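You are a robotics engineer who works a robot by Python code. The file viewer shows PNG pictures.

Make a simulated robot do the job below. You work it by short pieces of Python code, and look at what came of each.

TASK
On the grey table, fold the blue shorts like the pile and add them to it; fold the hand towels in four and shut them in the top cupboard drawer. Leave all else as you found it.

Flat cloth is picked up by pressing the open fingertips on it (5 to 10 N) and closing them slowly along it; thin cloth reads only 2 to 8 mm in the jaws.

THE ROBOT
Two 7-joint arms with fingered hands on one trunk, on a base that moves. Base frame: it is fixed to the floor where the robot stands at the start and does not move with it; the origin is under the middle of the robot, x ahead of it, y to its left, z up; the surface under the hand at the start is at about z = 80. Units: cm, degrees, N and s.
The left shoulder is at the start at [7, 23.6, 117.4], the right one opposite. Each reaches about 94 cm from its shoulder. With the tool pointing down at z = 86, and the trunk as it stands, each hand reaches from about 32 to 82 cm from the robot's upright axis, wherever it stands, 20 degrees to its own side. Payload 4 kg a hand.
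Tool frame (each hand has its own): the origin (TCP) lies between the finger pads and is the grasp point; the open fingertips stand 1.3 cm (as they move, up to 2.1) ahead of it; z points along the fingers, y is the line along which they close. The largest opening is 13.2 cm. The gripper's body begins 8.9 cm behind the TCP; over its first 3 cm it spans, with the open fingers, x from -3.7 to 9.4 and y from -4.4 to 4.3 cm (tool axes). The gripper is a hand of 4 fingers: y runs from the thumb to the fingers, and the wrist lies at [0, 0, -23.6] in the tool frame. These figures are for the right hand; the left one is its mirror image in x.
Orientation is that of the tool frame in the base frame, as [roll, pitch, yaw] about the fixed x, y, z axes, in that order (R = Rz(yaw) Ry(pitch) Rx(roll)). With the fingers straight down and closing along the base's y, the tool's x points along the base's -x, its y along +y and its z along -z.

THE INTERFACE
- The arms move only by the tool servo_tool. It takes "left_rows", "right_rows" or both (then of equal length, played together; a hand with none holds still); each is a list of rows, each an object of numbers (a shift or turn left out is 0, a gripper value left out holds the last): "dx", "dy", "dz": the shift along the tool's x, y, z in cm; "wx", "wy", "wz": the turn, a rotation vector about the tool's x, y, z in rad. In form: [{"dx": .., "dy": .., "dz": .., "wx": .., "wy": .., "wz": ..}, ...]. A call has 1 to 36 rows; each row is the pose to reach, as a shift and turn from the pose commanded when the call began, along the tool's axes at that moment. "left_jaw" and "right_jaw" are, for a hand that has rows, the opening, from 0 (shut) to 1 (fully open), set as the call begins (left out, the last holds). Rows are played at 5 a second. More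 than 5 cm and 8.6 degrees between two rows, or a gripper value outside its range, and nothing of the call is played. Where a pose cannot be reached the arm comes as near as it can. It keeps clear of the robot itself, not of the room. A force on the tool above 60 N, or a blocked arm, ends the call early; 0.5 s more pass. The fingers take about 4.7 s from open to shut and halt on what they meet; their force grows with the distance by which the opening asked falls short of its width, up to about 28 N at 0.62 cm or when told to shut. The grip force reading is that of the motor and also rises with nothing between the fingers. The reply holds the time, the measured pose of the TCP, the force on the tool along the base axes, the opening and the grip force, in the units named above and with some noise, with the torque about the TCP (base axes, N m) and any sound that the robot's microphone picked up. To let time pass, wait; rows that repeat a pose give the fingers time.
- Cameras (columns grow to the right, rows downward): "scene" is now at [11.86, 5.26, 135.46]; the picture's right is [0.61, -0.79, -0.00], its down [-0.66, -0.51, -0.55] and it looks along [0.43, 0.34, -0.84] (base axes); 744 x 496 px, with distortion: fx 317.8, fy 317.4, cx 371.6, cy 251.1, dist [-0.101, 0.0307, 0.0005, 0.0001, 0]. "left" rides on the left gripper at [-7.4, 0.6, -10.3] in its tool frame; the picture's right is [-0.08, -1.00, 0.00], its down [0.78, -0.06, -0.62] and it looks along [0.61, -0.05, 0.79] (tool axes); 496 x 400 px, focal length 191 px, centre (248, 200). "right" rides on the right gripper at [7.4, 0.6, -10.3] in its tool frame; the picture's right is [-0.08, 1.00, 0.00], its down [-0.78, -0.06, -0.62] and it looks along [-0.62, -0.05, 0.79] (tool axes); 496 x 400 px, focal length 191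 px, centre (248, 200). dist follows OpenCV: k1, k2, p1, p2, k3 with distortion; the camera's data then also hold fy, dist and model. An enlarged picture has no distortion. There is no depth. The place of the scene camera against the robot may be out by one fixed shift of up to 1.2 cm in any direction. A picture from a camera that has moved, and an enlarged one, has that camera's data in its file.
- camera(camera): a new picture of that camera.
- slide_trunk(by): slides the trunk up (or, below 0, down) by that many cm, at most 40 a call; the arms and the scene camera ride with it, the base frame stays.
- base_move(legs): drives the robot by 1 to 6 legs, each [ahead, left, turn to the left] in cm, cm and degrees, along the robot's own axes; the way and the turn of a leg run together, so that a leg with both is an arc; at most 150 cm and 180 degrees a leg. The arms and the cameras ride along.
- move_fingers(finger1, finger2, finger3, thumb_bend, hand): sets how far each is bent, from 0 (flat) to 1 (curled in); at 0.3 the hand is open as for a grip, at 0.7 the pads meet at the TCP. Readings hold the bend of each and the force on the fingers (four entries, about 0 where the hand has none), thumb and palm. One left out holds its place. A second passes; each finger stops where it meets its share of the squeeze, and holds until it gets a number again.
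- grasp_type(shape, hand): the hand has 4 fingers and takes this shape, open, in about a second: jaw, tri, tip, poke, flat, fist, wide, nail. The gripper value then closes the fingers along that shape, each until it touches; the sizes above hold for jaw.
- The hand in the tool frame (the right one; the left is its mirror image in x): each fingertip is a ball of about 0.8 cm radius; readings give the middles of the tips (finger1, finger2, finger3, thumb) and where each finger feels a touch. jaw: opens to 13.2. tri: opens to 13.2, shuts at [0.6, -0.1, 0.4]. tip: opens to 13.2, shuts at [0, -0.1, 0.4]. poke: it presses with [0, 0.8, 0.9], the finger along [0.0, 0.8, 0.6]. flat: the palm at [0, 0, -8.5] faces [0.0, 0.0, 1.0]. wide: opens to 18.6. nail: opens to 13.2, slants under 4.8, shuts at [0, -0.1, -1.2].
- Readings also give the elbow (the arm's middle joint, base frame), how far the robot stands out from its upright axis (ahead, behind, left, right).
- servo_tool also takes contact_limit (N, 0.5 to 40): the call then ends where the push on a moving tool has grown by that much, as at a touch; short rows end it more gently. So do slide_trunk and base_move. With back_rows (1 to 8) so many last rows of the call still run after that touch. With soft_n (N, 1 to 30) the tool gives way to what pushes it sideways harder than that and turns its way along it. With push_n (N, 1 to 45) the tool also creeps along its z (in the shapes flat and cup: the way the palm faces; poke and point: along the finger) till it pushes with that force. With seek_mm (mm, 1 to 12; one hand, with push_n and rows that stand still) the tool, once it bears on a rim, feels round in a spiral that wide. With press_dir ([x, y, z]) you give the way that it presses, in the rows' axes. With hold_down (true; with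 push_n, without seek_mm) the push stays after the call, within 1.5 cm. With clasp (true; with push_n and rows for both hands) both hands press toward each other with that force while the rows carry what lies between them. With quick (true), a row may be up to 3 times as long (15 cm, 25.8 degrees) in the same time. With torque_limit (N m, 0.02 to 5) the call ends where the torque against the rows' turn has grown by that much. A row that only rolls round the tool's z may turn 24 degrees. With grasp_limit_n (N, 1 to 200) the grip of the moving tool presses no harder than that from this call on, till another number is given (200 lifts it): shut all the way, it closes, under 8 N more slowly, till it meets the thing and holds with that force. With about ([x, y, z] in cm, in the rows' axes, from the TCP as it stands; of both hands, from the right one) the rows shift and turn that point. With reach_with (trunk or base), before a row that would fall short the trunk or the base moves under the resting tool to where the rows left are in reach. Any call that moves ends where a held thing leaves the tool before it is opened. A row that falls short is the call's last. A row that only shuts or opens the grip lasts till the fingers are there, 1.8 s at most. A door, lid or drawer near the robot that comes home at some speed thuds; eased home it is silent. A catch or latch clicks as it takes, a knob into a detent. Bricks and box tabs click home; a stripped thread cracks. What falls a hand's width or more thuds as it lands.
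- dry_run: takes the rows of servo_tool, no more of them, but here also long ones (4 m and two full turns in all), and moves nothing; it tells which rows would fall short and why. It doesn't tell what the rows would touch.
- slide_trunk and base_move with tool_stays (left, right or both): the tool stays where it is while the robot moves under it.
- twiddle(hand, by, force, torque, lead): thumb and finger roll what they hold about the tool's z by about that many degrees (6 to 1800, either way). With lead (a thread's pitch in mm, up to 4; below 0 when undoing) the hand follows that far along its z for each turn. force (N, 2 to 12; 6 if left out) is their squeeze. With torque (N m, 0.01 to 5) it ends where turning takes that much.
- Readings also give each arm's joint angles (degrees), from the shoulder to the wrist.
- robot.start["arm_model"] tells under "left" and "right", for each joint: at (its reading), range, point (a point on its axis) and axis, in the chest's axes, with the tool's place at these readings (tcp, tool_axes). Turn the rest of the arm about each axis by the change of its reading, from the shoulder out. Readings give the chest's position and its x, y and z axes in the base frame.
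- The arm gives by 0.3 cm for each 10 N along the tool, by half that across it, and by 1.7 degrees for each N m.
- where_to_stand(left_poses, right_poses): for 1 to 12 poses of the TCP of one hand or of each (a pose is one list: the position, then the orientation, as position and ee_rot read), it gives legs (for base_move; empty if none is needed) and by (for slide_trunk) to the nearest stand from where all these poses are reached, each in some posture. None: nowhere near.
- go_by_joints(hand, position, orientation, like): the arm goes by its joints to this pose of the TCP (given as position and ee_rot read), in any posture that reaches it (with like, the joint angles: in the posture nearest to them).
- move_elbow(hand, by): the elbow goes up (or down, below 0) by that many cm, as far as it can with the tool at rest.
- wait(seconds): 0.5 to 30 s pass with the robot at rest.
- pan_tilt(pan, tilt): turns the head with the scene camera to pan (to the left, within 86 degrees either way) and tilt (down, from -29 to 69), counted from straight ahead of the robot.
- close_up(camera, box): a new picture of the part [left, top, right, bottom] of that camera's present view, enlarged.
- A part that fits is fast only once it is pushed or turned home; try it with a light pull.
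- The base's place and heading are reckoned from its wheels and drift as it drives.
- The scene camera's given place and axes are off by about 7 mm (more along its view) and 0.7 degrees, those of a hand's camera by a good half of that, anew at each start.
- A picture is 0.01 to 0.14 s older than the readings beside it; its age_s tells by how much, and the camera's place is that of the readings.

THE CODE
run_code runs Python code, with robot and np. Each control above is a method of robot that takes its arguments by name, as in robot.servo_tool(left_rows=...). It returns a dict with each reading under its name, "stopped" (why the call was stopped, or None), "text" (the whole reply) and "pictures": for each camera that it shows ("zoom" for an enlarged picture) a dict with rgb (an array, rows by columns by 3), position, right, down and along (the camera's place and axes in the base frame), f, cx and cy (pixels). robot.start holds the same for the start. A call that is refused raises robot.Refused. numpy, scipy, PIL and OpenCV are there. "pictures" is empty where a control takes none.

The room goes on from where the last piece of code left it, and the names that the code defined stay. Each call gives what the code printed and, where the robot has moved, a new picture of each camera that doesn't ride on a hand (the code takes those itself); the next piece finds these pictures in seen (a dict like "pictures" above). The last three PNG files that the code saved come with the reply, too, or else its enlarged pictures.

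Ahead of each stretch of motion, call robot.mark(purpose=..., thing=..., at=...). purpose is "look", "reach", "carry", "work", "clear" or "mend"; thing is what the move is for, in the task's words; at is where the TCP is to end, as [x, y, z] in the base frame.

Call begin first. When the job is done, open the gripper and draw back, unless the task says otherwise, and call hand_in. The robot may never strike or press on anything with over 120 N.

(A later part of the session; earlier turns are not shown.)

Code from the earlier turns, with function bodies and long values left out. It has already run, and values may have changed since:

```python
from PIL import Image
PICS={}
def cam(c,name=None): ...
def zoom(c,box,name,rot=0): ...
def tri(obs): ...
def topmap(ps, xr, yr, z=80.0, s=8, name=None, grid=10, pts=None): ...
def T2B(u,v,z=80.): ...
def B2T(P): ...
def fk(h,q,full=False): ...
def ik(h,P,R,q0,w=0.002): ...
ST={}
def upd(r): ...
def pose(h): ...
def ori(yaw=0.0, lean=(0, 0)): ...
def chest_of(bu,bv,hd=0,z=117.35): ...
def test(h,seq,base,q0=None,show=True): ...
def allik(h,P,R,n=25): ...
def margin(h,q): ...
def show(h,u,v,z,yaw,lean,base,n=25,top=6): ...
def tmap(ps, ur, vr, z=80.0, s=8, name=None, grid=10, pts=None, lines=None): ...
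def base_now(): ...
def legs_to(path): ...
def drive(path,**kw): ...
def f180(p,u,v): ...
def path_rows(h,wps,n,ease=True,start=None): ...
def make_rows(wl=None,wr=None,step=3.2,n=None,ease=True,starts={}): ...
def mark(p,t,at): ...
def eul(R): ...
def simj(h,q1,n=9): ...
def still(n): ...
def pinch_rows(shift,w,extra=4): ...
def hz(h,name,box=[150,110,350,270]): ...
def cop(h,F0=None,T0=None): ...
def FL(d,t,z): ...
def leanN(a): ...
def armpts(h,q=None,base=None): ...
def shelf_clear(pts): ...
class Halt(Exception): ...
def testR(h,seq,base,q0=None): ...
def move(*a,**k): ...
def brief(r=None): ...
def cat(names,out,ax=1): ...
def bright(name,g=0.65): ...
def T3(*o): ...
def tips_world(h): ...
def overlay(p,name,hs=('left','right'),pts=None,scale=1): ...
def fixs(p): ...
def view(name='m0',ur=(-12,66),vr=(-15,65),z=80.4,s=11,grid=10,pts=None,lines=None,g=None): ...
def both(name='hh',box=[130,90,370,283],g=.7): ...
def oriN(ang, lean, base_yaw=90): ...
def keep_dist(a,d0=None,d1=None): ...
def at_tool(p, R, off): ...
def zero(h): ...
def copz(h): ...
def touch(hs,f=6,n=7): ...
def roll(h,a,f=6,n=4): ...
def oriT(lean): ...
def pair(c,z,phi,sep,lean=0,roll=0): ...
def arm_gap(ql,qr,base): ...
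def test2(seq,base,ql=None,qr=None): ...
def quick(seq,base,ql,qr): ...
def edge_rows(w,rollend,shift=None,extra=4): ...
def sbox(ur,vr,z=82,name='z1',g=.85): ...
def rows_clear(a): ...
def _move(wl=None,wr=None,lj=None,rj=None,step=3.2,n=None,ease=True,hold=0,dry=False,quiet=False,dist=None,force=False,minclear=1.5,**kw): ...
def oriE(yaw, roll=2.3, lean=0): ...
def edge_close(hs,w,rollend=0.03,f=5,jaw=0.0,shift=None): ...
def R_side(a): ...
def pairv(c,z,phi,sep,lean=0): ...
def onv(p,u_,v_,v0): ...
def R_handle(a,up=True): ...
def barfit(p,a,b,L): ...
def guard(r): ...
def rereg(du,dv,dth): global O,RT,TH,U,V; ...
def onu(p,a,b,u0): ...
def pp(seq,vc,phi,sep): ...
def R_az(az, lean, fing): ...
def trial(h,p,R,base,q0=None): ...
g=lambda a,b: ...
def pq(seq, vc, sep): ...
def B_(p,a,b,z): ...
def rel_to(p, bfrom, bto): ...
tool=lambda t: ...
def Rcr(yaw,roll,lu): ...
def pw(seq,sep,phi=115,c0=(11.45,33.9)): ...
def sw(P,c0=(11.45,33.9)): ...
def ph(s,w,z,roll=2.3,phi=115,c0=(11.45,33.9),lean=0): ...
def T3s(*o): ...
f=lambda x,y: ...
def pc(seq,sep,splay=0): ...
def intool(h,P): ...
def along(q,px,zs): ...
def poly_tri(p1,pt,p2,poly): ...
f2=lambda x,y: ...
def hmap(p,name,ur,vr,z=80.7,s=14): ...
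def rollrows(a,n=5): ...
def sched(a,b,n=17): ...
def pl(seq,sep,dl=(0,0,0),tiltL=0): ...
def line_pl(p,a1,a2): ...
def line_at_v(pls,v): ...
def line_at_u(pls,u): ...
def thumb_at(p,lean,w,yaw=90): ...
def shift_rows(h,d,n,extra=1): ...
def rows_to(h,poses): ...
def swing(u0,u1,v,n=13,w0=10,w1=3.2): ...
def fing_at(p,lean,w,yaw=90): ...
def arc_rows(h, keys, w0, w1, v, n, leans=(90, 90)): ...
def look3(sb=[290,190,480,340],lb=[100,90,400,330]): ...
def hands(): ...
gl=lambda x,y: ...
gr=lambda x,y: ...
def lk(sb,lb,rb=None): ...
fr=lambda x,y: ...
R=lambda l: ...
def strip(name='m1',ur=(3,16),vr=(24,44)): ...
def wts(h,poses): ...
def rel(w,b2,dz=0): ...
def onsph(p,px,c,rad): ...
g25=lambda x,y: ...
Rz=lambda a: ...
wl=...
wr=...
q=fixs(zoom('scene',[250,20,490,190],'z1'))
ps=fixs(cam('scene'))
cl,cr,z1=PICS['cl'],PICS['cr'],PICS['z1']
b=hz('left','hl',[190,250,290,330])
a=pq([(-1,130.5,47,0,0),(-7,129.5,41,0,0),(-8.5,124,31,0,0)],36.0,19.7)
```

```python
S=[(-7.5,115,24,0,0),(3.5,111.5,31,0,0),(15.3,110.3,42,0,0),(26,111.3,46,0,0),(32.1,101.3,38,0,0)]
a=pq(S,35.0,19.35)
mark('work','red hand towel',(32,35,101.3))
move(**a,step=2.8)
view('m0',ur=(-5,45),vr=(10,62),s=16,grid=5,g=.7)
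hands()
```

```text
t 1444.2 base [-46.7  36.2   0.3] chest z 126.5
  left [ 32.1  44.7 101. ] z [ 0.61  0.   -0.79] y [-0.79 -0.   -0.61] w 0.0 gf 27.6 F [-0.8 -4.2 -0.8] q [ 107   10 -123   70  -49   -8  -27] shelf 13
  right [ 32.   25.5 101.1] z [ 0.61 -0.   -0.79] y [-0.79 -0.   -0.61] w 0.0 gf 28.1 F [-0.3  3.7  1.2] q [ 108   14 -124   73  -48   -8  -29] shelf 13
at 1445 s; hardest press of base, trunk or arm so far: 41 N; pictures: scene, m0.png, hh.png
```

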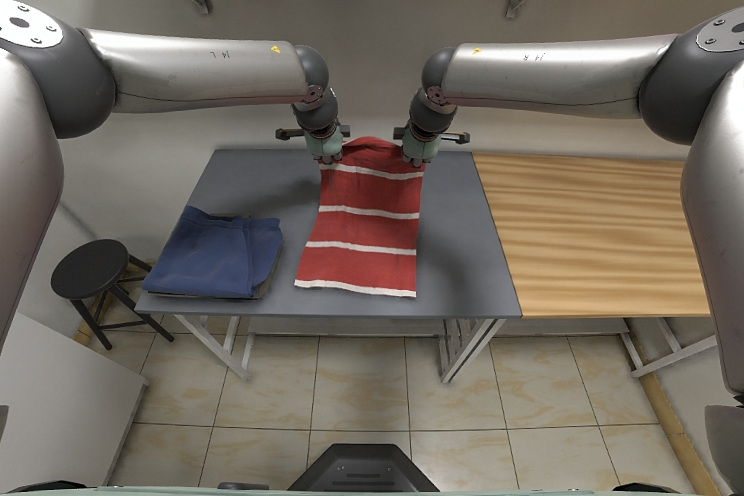

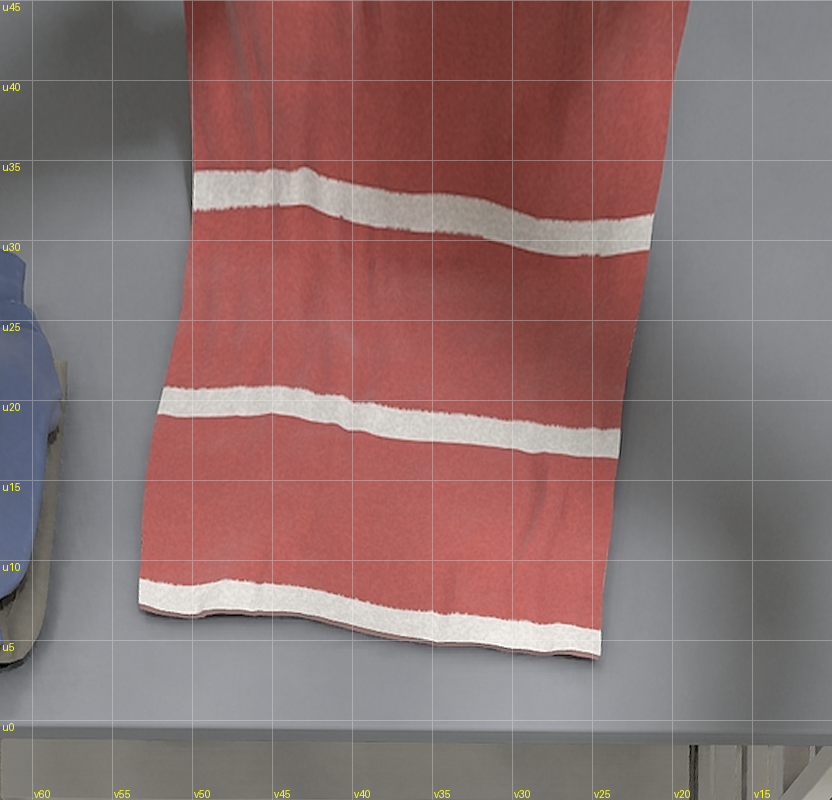

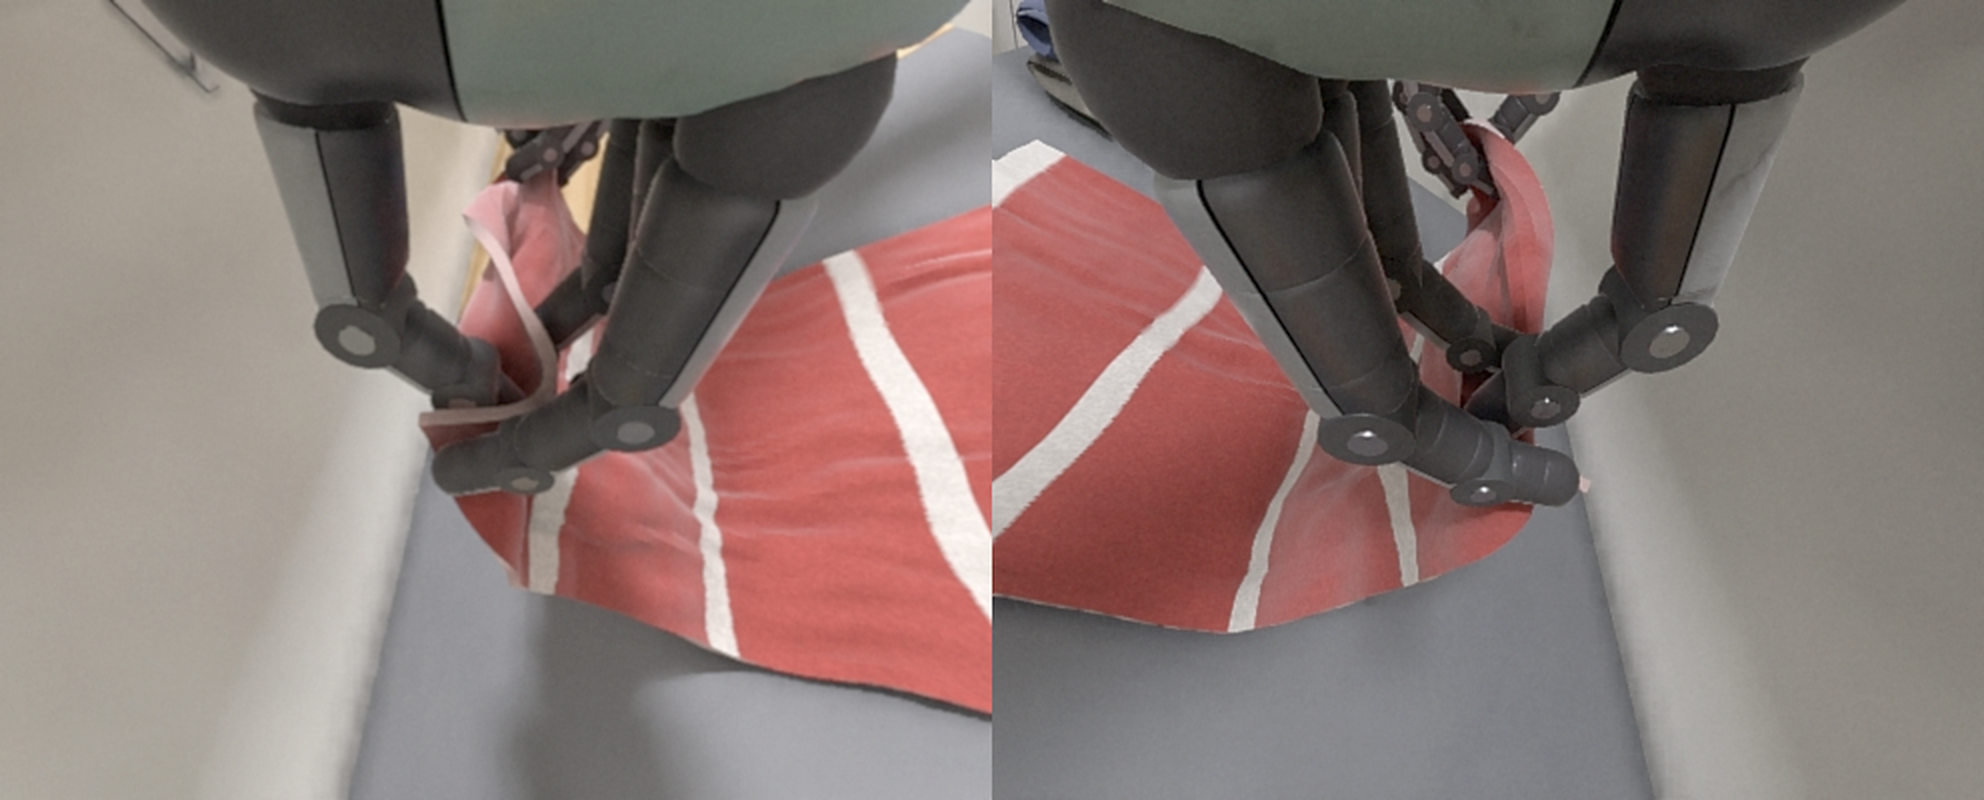

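```python
a=pc([(24.2,36.2,95.0,86.5,37),(16.4,37.2,88.3,84.3,36),(11.3,37.9,83.8,84,35)],19.1)
move(**a,step=2.4,dry=True)
mark('work','red hand towel',(11.3,37.9,83.8))
move(**a,step=2.4)
view('m0',ur=(-2,40),vr=(16,60),s=19,grid=5,g=.7,z=80.8)
hands()
```

```text
dry 14 shelf 13.6 ['every row is in reach']
t 1448.5 base [-46.7  36.2   0.3] chest z 126.5
  left [12.3 47.5 83.8] z [ 0.57 -0.07 -0.82] y [-0.81  0.08 -0.58] w 0.0 gf 28.0 F [-1.  -3.6 -0.7] q [  93   27 -125  107  -42  -40  -25] shelf 33
  right [10.4 28.4 83.8] z [ 0.57 -0.06 -0.82] y [-0.81  0.08 -0.58] w 0.0 gf 27.8 F [0.2 3.5 0.9] q [  95   13 -127  105  -58  -39    6] shelf 30
at 1448 s; hardest press of base, trunk or arm so far: 41 N; pictures: scene, m0.png, hh.png
```

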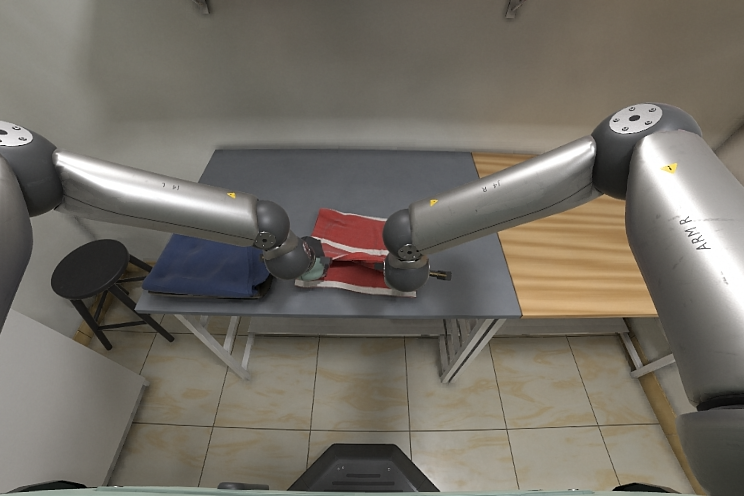

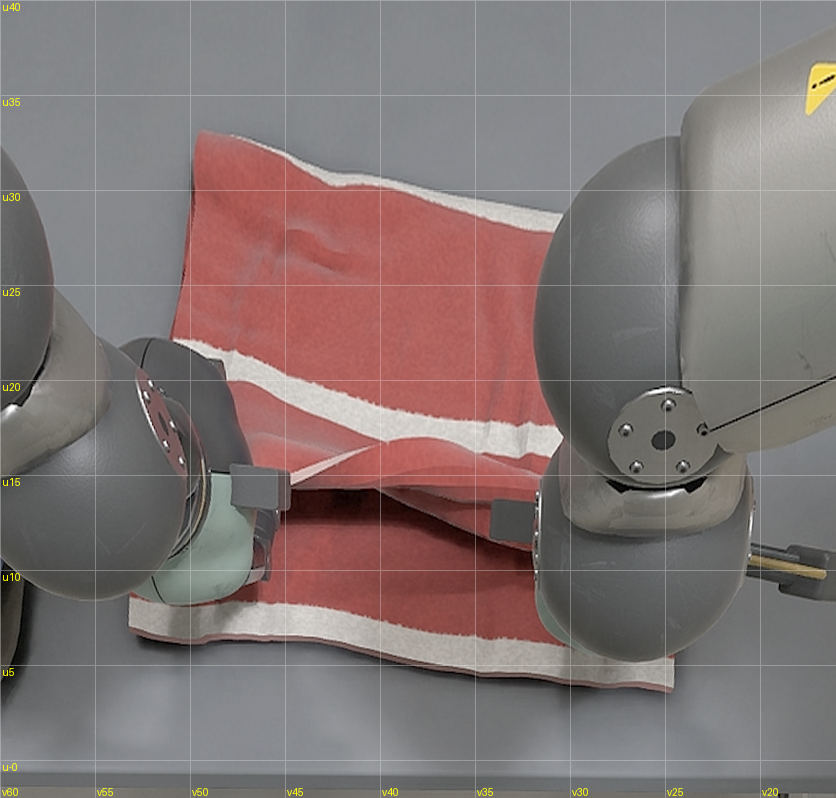

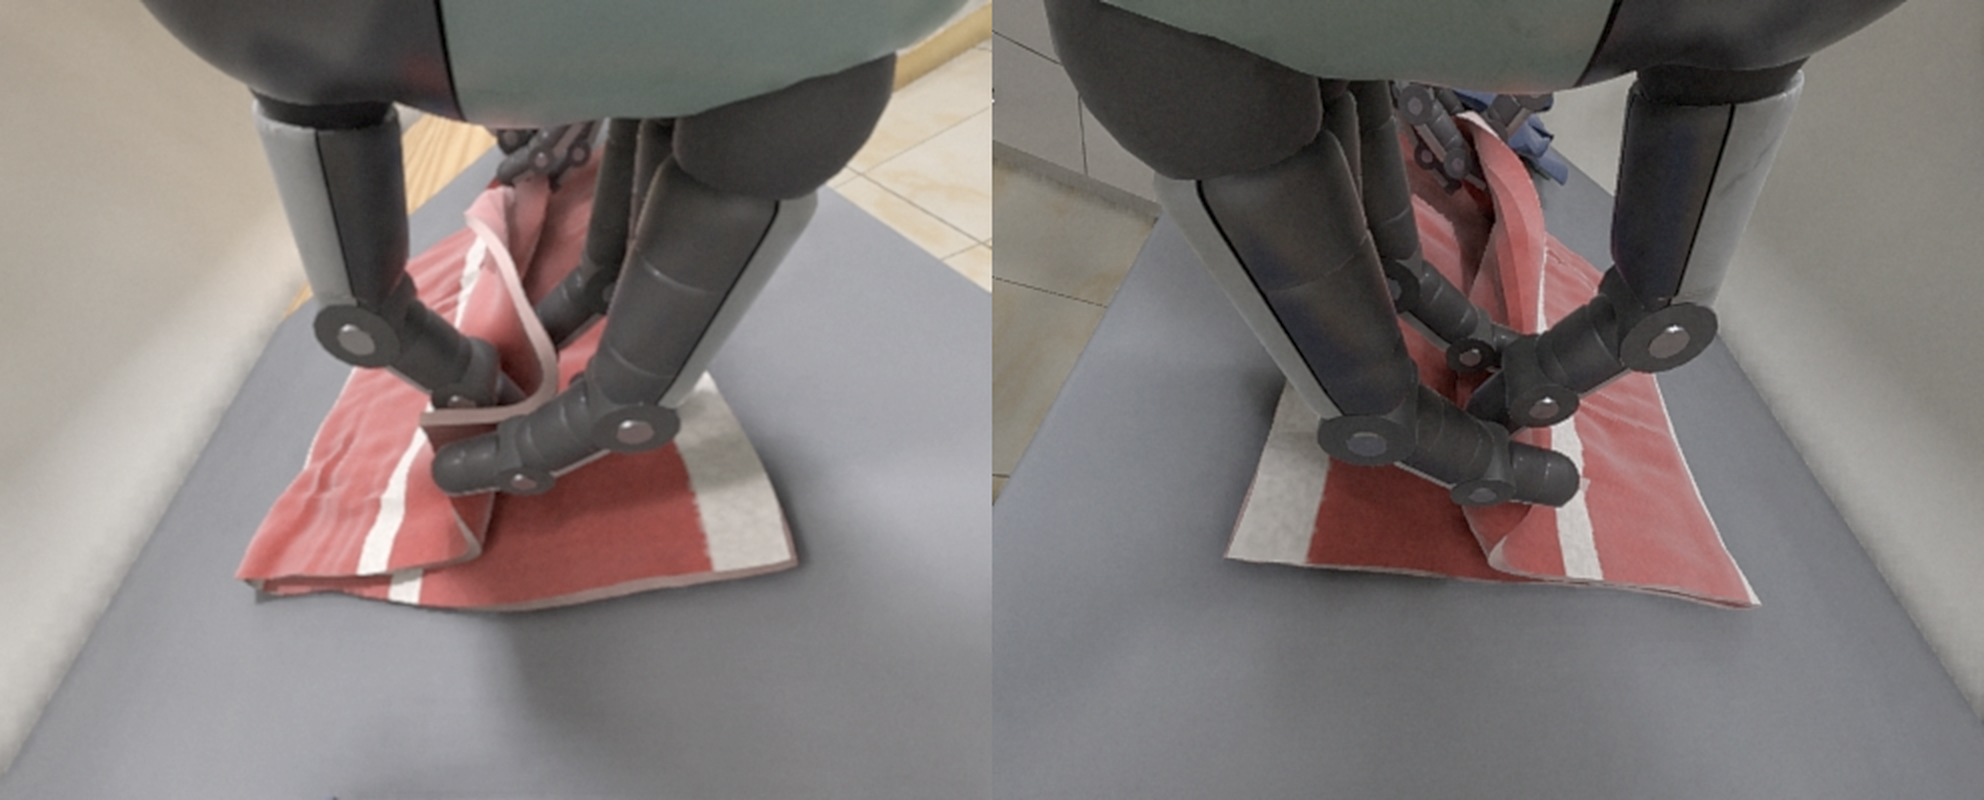

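```python
mark('clear','red hand towel',(3,39,85))
r=guard(upd(robot.move_fingers(thumb_bend=0.56,hand='left'))); print(ST['left_fingertips'],ST['left_bend'])
r=guard(upd(robot.move_fingers(thumb_bend=0.5,hand='right'))); brief(r); print(ST['right_fingertips'],ST['right_bend'])
both('hh',box=[110,70,370,280])
im=Image.open('hh.png'); im.resize((1984,800),Image.LANCZOS).save('hh.png')
view('m0',ur=(-2,40),vr=(16,60),s=19,grid=5,g=.7,z=80.8)
```

```text
[[-2.24, -1.18, -0.2], [0.0, -1.36, -0.31], [2.3, -1.18, -0.18], [0.05, -3.29, 0.39]] [0.79, 0.8, 0.79, 0.56]
t 1452.1 base [-46.7  36.2   0.3] chest z 126.5
  left [12.5 47.5 83.9] z [ 0.58 -0.06 -0.82] y [-0.81  0.08 -0.58] w 1.68 gf 0.1 F [-0.6  0.5 -0.3] q [  93   27 -125  107  -42  -40  -25] shelf 33
  right [10.7 28.1 83.7] z [ 0.57 -0.06 -0.82] y [-0.81  0.08 -0.58] w 2.28 gf 0.2 F [-0.4 -0.4  0.5] q [  95   13 -127  104  -57  -39    6] shelf 30
[[2.35, -1.29, -0.21], [0.02, -1.29, -0.46], [-2.27, -1.2, -0.19], [0.0, -4.31, 0.45]] [0.79, 0.8, 0.79, 0.49]
at 1452 s; hardest press of base, trunk or arm so far: 41 N; pictures: scene, hh.png, m0.png
```

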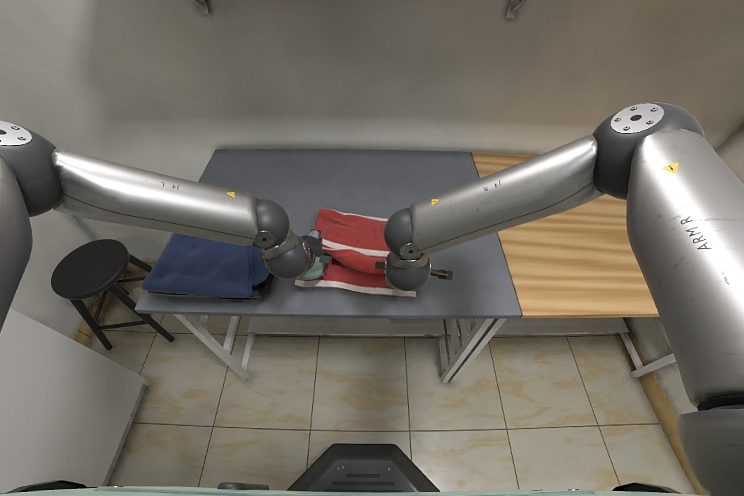

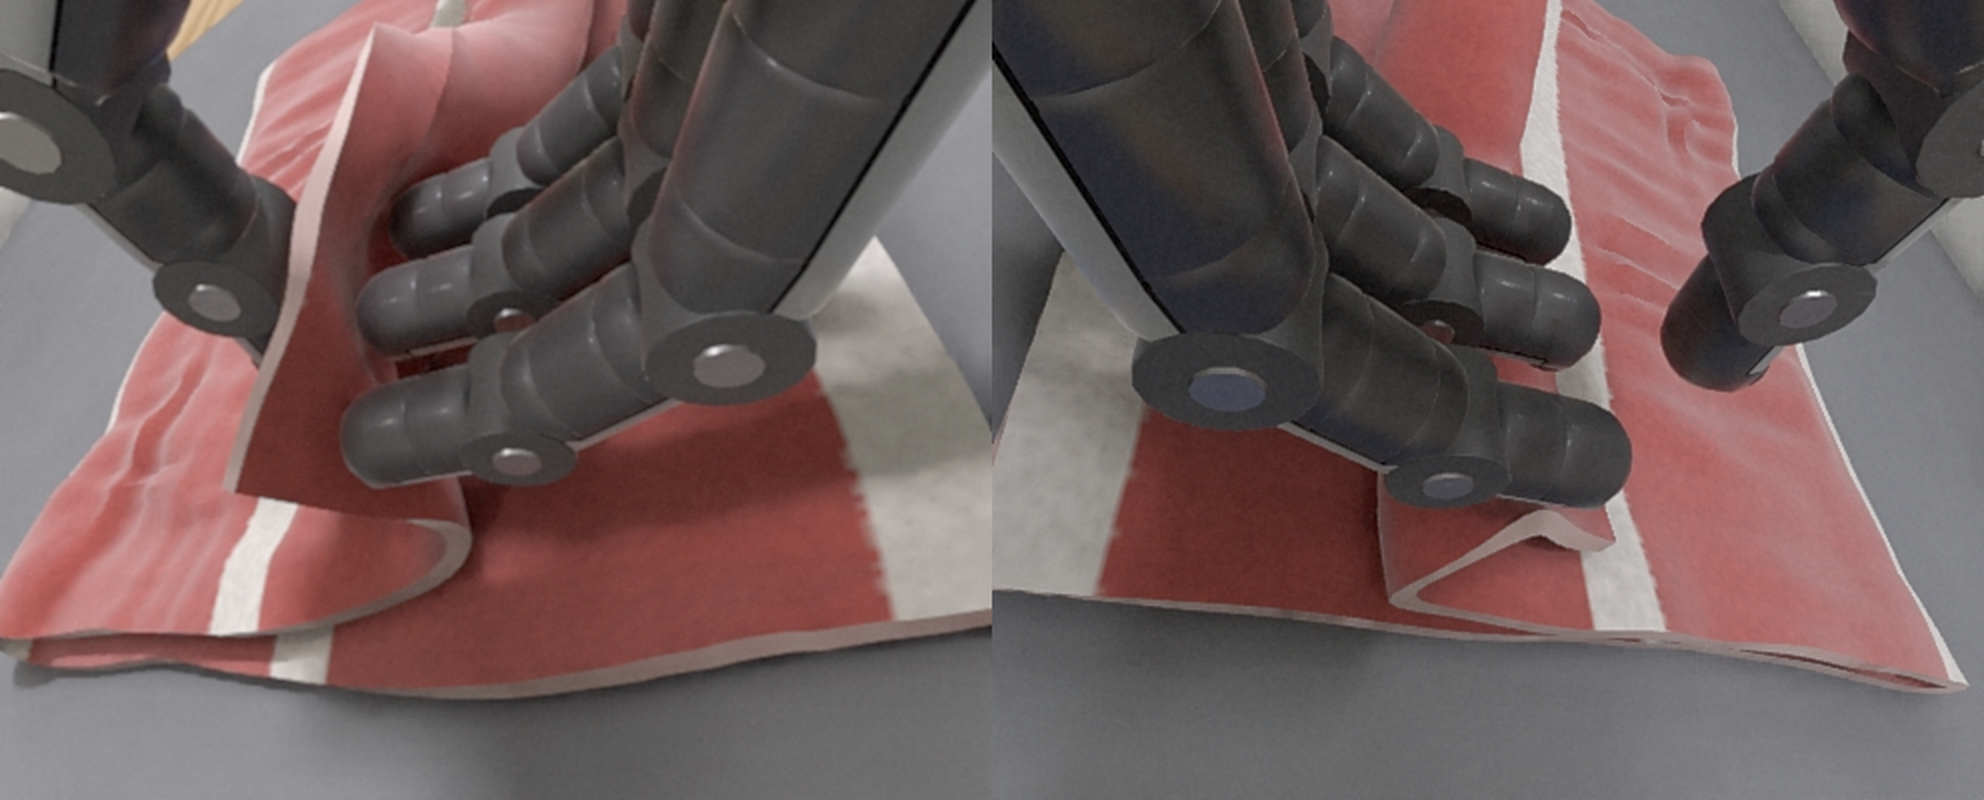

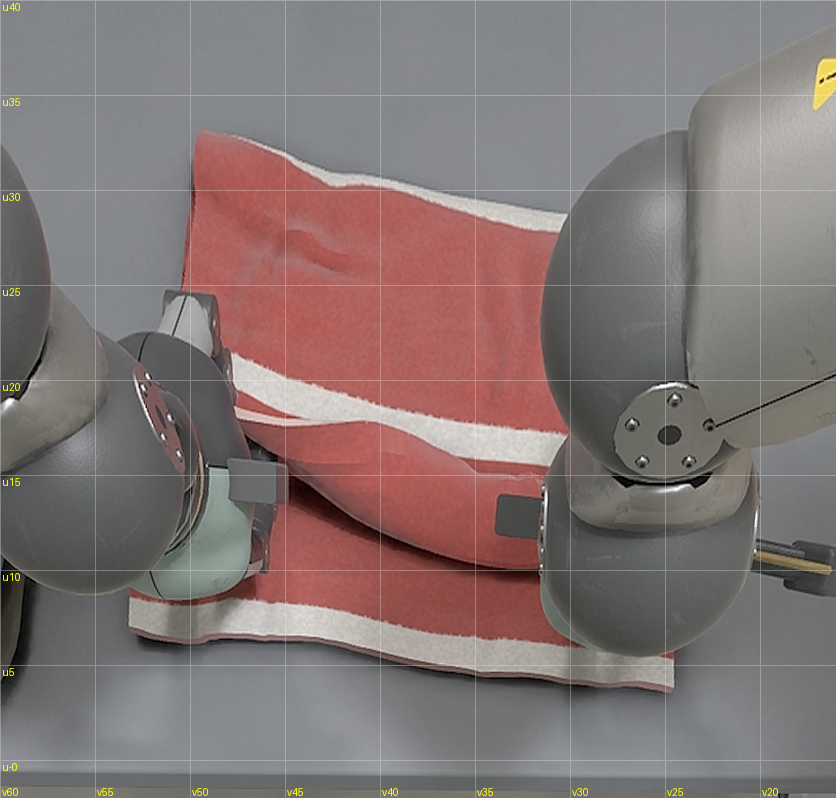

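```python
R=lambda l:oriE(84,0,l)
wl=[((8.3,48.2,83.7),R(34)),((3.6,48.8,84.4),R(29))]
wr=[((10.8,27.5,88),R(18)),thumb_at((17.5,27.5,87.5),-8,6.6,yaw=84)]
print(wr[1][0])
mark('work','red hand towel',(3.6,48.8,84.4))
move(wl=wl,wr=wr,lj=0.26,rj=0.5,step=1.2)
view('m0',ur=(-2,40),vr=(16,60),s=19,grid=5,g=.7,z=80.8)
hands()
```

```text
(np.float64(13.412101981733187), np.float64(27.929655395054006), np.float64(88.43112084809182))
t 1457.0 base [-46.7  36.2   0.3] chest z 126.7
  left [ 3.6 48.8 84.5] z [ 0.48 -0.05 -0.87] y [-0.87  0.09 -0.48] w 3.4 gf 0.2 F [-0.4  0.6 -0.1] q [  94   30 -123  120  -54  -41  -14] shelf 34
  right [13.4 28.  88.5] z [-0.14  0.02 -0.99] y [-0.98  0.1   0.14] w 6.5 gf 0.1 F [-0.5 -0.8  0.3] q [  98    7 -122   63  -68   28  -27] shelf 16
at 1457 s; hardest press of base, trunk or arm so far: 41 N; pictures: scene, m0.png, hh.png
```

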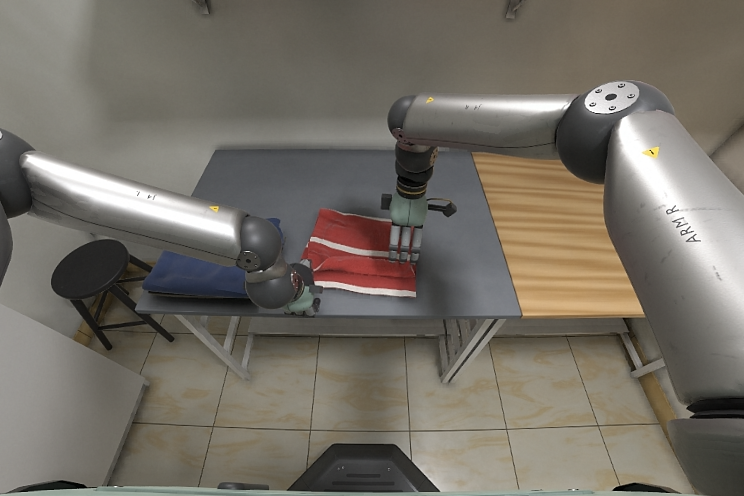

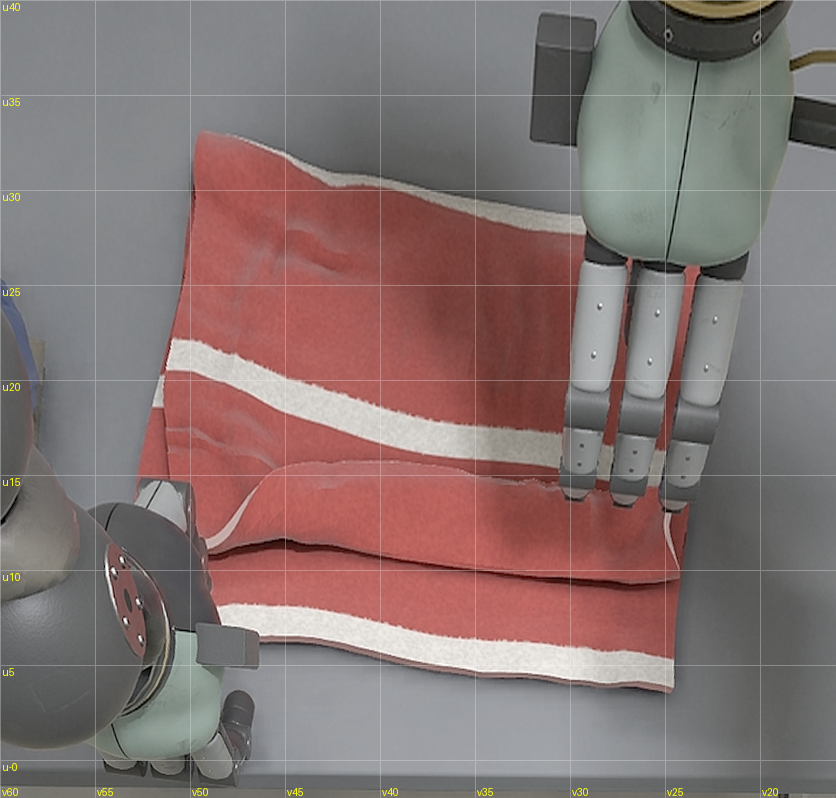

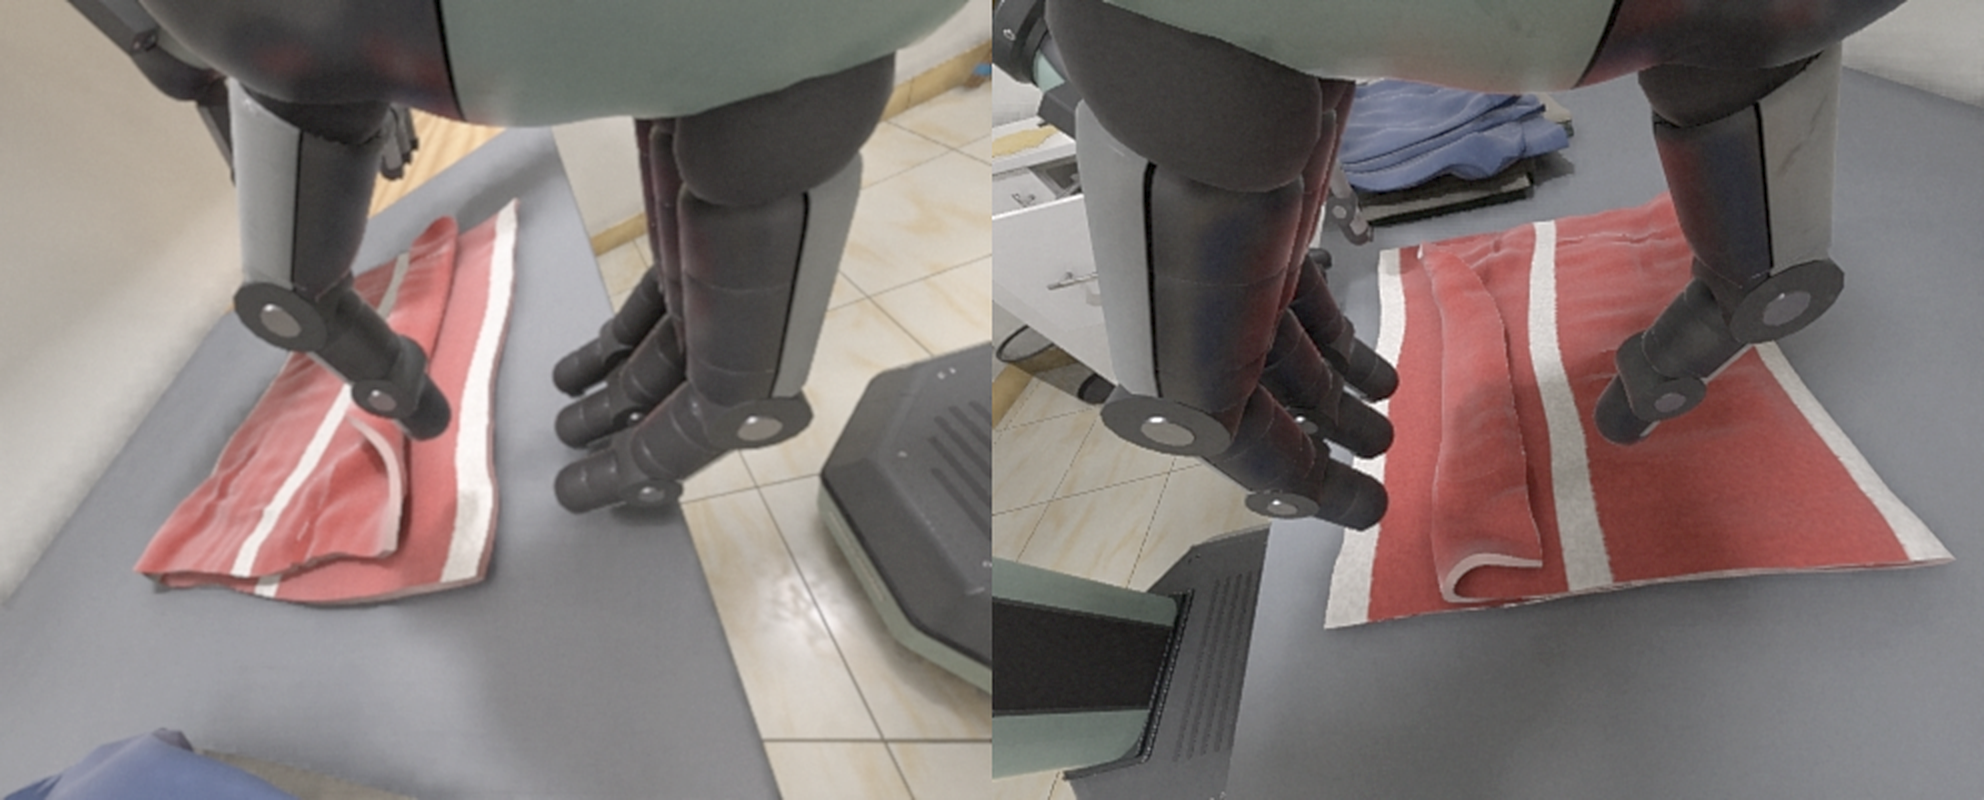

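```python
q=fixs(zoom('scene',[290,235,420,305],'z1')); PICS['z1']=q; bright('z1',.75)
a=hz('left','hl',[260,100,360,215]); Image.fromarray(a).resize((992,800),Image.LANCZOS).save('hl.png'); bright('hl',.8)
```

```text
at 1457 s; hardest press of base, trunk or arm so far: 41 N; pictures: z1.png, hl.png
```

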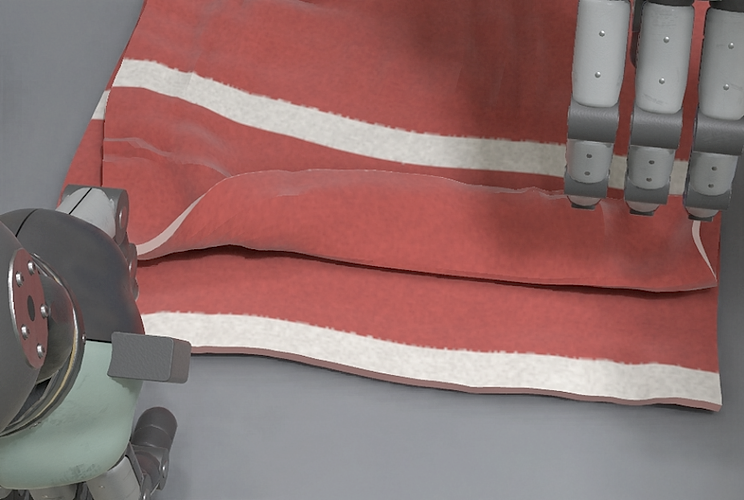

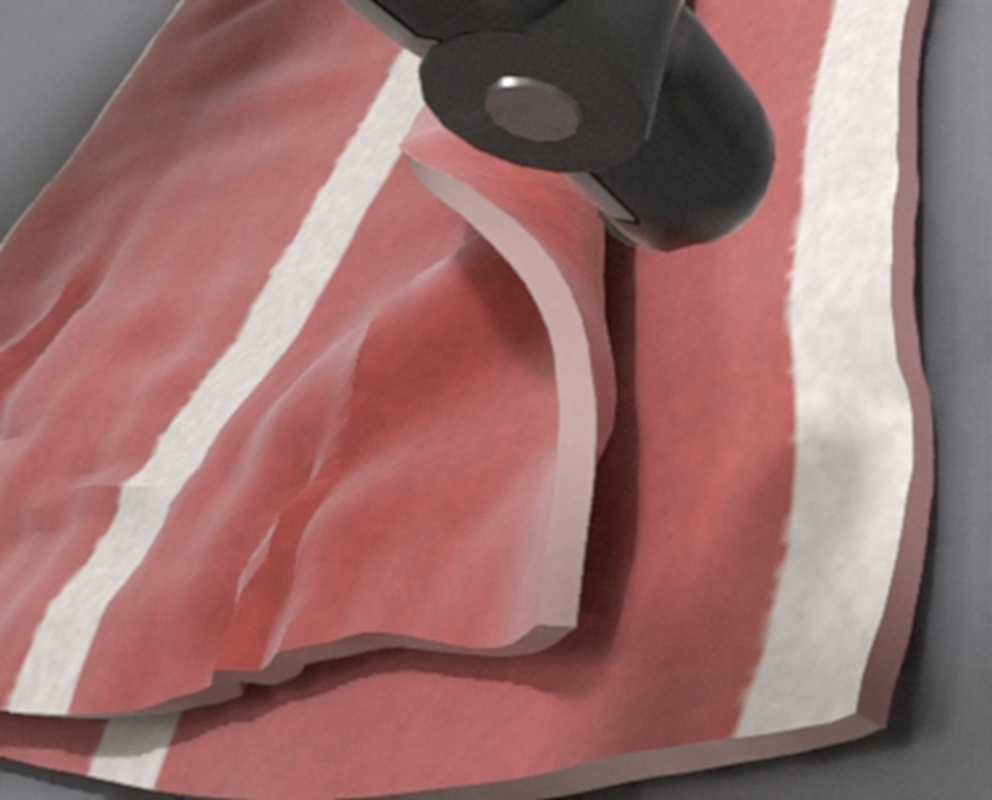

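```python
hl,z1,cr=PICS['hl'],PICS['z1'],PICS['cr']
ed=[(135,250),(165,238),(190,208),(215,185),(245,173),(310,169),(400,174),(480,185),(560,192)]
for q in [(575,450),(570,350),(535,260),(480,208),(430,175),(403,152)]: print(q,poly_tri(hl,gl(*q),z1,ed))
for q in [(1455,255),(1490,290),(1505,340),(1515,410),(1527,470)]: print('R',q,poly_tri(cr,fr(*q),z1,ed))
```

```text
(575, 450) (array([28.4, 36.3, 62.9]), 0.01, array([437., 179.]))
(570, 350) (array([25.3, 35.6, 67. ]), 0.02, array([450., 181.]))
(535, 260) (array([21.3, 37.1, 72.8]), 0.01, array([420., 177.]))
(480, 208) (array([ 9.7, 47.2, 84.4]), 0.01, array([168., 234.]))
(430, 175) (array([10.3, 46.6, 84.7]), 0.0, array([183., 217.]))
(403, 152) (array([10.7, 46.3, 84.9]), 0.0, array([191., 207.]))
R (1455, 255) (array([13.4, 44.4, 84.2]), 0.41, array([245., 173.]))
R (1490, 290) (array([15.7, 45.6, 80.1]), 0.1, array([228., 180.]))
R (1505, 340) (array([15.7, 39.3, 80.6]), 0.0, array([366., 172.]))
R (1515, 410) (array([15. , 33.5, 80.6]), 0.02, array([497., 186.]))
R (1527, 470) (array([15. , 30.4, 79.6]), 0.35, array([560., 192.]))
at 1457 s; hardest press of base, trunk or arm so far: 41 N; pictures: none, as the robot has not moved
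```

```python
T=lambda p,l=-26,y=158:thumb_at(p,l,6.6,yaw=y)
wl=[((6,49.3,88),oriE(105,0,12)),T((13.3,50.8,87),-15,140),T((13.8,50.3,82.5))]
wr=[((16,20,92),ori(100,(0,0))),((20,9,94),ori(125,(0,0)))]
print([np.round(w[0],1) for w in wl])
move(wl=wl,wr=wr,step=2.2,dry=True)
mark('mend','red hand towel',wl[-1][0])
move(wl=wl,wr=wr,step=2.2,lj=0.5)
q=fixs(zoom('scene',[280,215,440,320],'z1')); PICS['z1']=q; bright('z1',.75)
hands()
```

```text
[array([ 6. , 49.3, 88. ]), array([10.8, 47.8, 88.4]), array([12.4, 46.9, 84.7])]
dry 26 shelf 11.0 ['every row is in reach']
t 1462.6 base [-46.7  36.2   0.3] chest z 126.6
  left [12.5 46.9 84.6] z [-0.17 -0.41 -0.9 ] y [-0.33 -0.84  0.44] w 6.57 gf 0.0 F [ 0.2 -0.5 -0.6] q [  82   25 -101   64  -65   24   20] shelf 19
  right [19.9  9.  94. ] z [ 0. -0. -1.] y [-0.82 -0.57 -0.  ] w 6.5 gf 0.1 F [-0.4 -0.6  0.3] q [ 105   24 -128   62  -67   26  -85] shelf 10
at 1463 s; hardest press of base, trunk or arm so far: 41 N; pictures: scene, z1.png, hh.png
```

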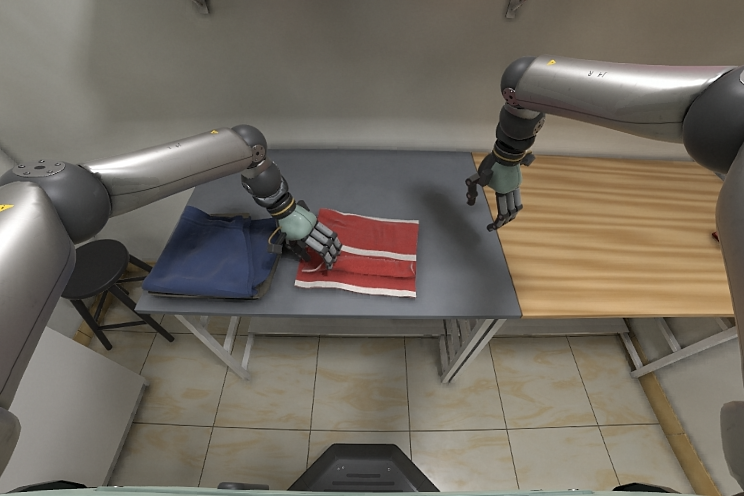

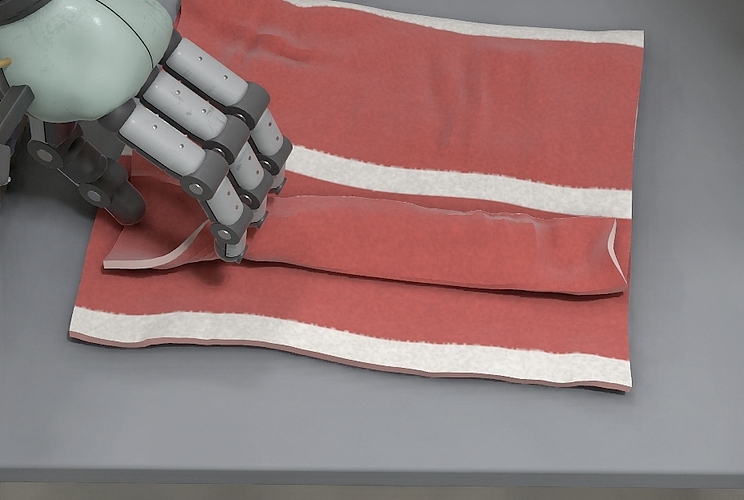

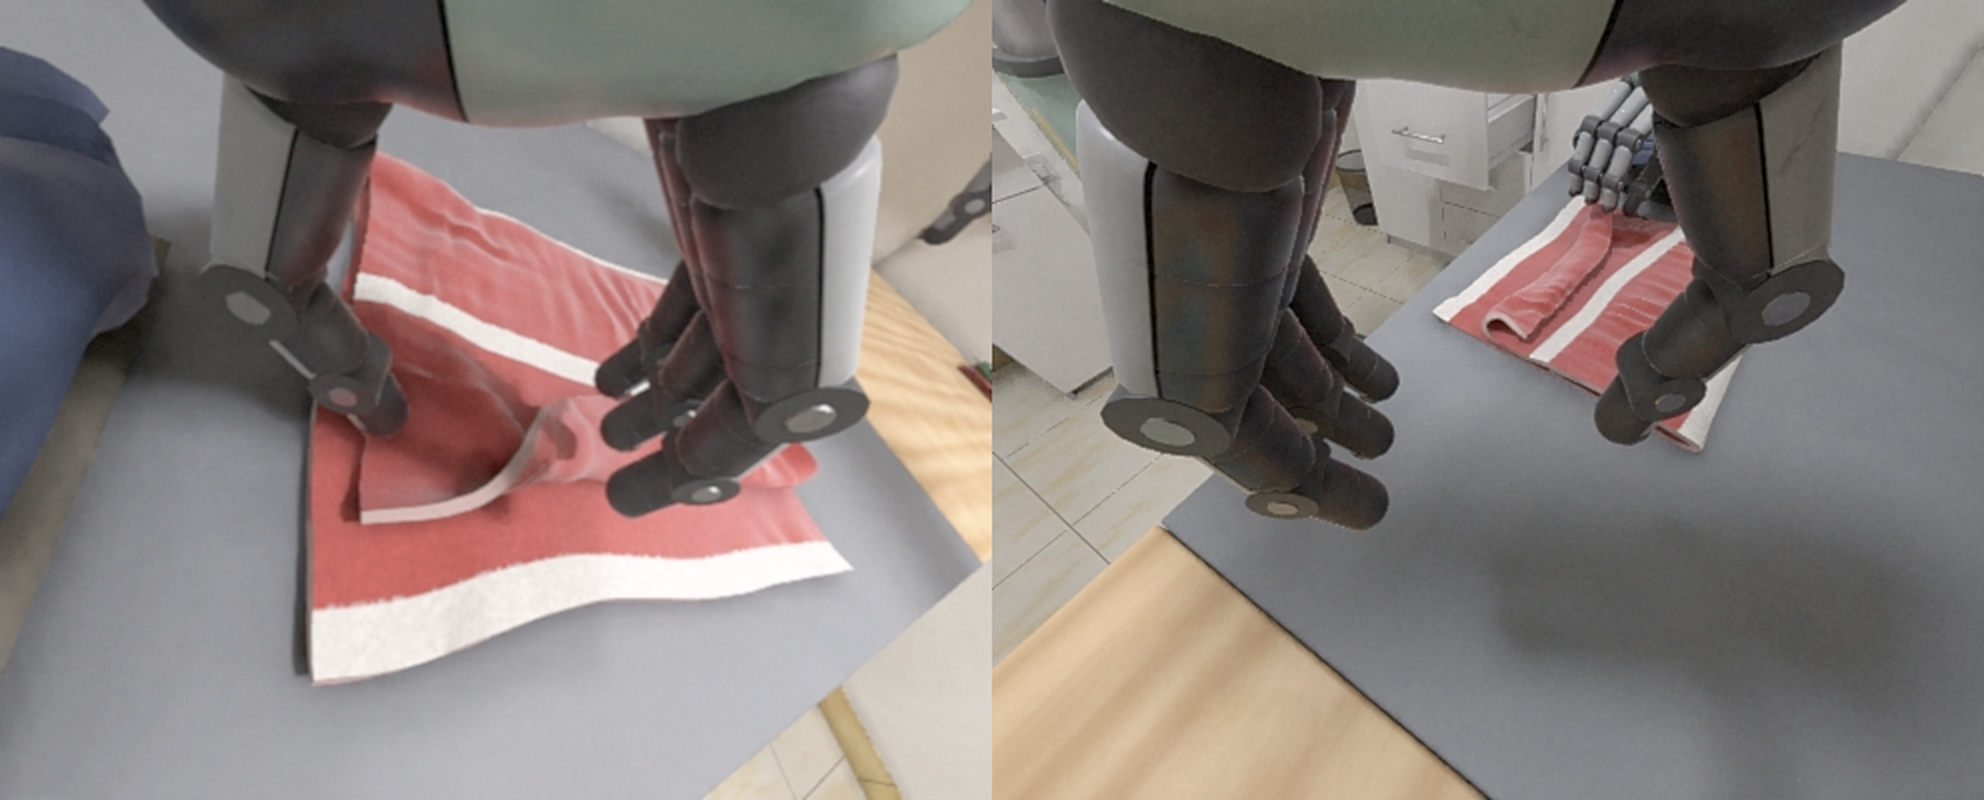

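```python
wl=[T((12.4,46,82.3)),T((10.4,41,82.1)),T((9.2,37.5,82.1))]
mark('mend','red hand towel',wl[-1][0])
move(wl=wl,step=1.3)
q=fixs(zoom('scene',[280,215,440,320],'z1')); PICS['z1']=q; bright('z1',.75)
hands()
```

```text
t 1466.3 base [-46.7  36.2   0.3] chest z 126.6
  left [ 7.8 34.2 84.3] z [-0.17 -0.4  -0.9 ] y [-0.34 -0.83  0.43] w 6.47 gf 0.1 F [0.7 0.5 0.2] q [ 79  16 -97  72 -63  15  34] shelf 22
  right [19.9  8.9 94. ] z [ 0. -0. -1.] y [-0.82 -0.57 -0.  ] w 6.5 gf 0.0 F [-0.4 -0.6  0.4] q [ 105   24 -128   62  -67   26  -85] shelf 10
at 1466 s; hardest press of base, trunk or arm so far: 41 N; pictures: scene, z1.png, hh.png
```

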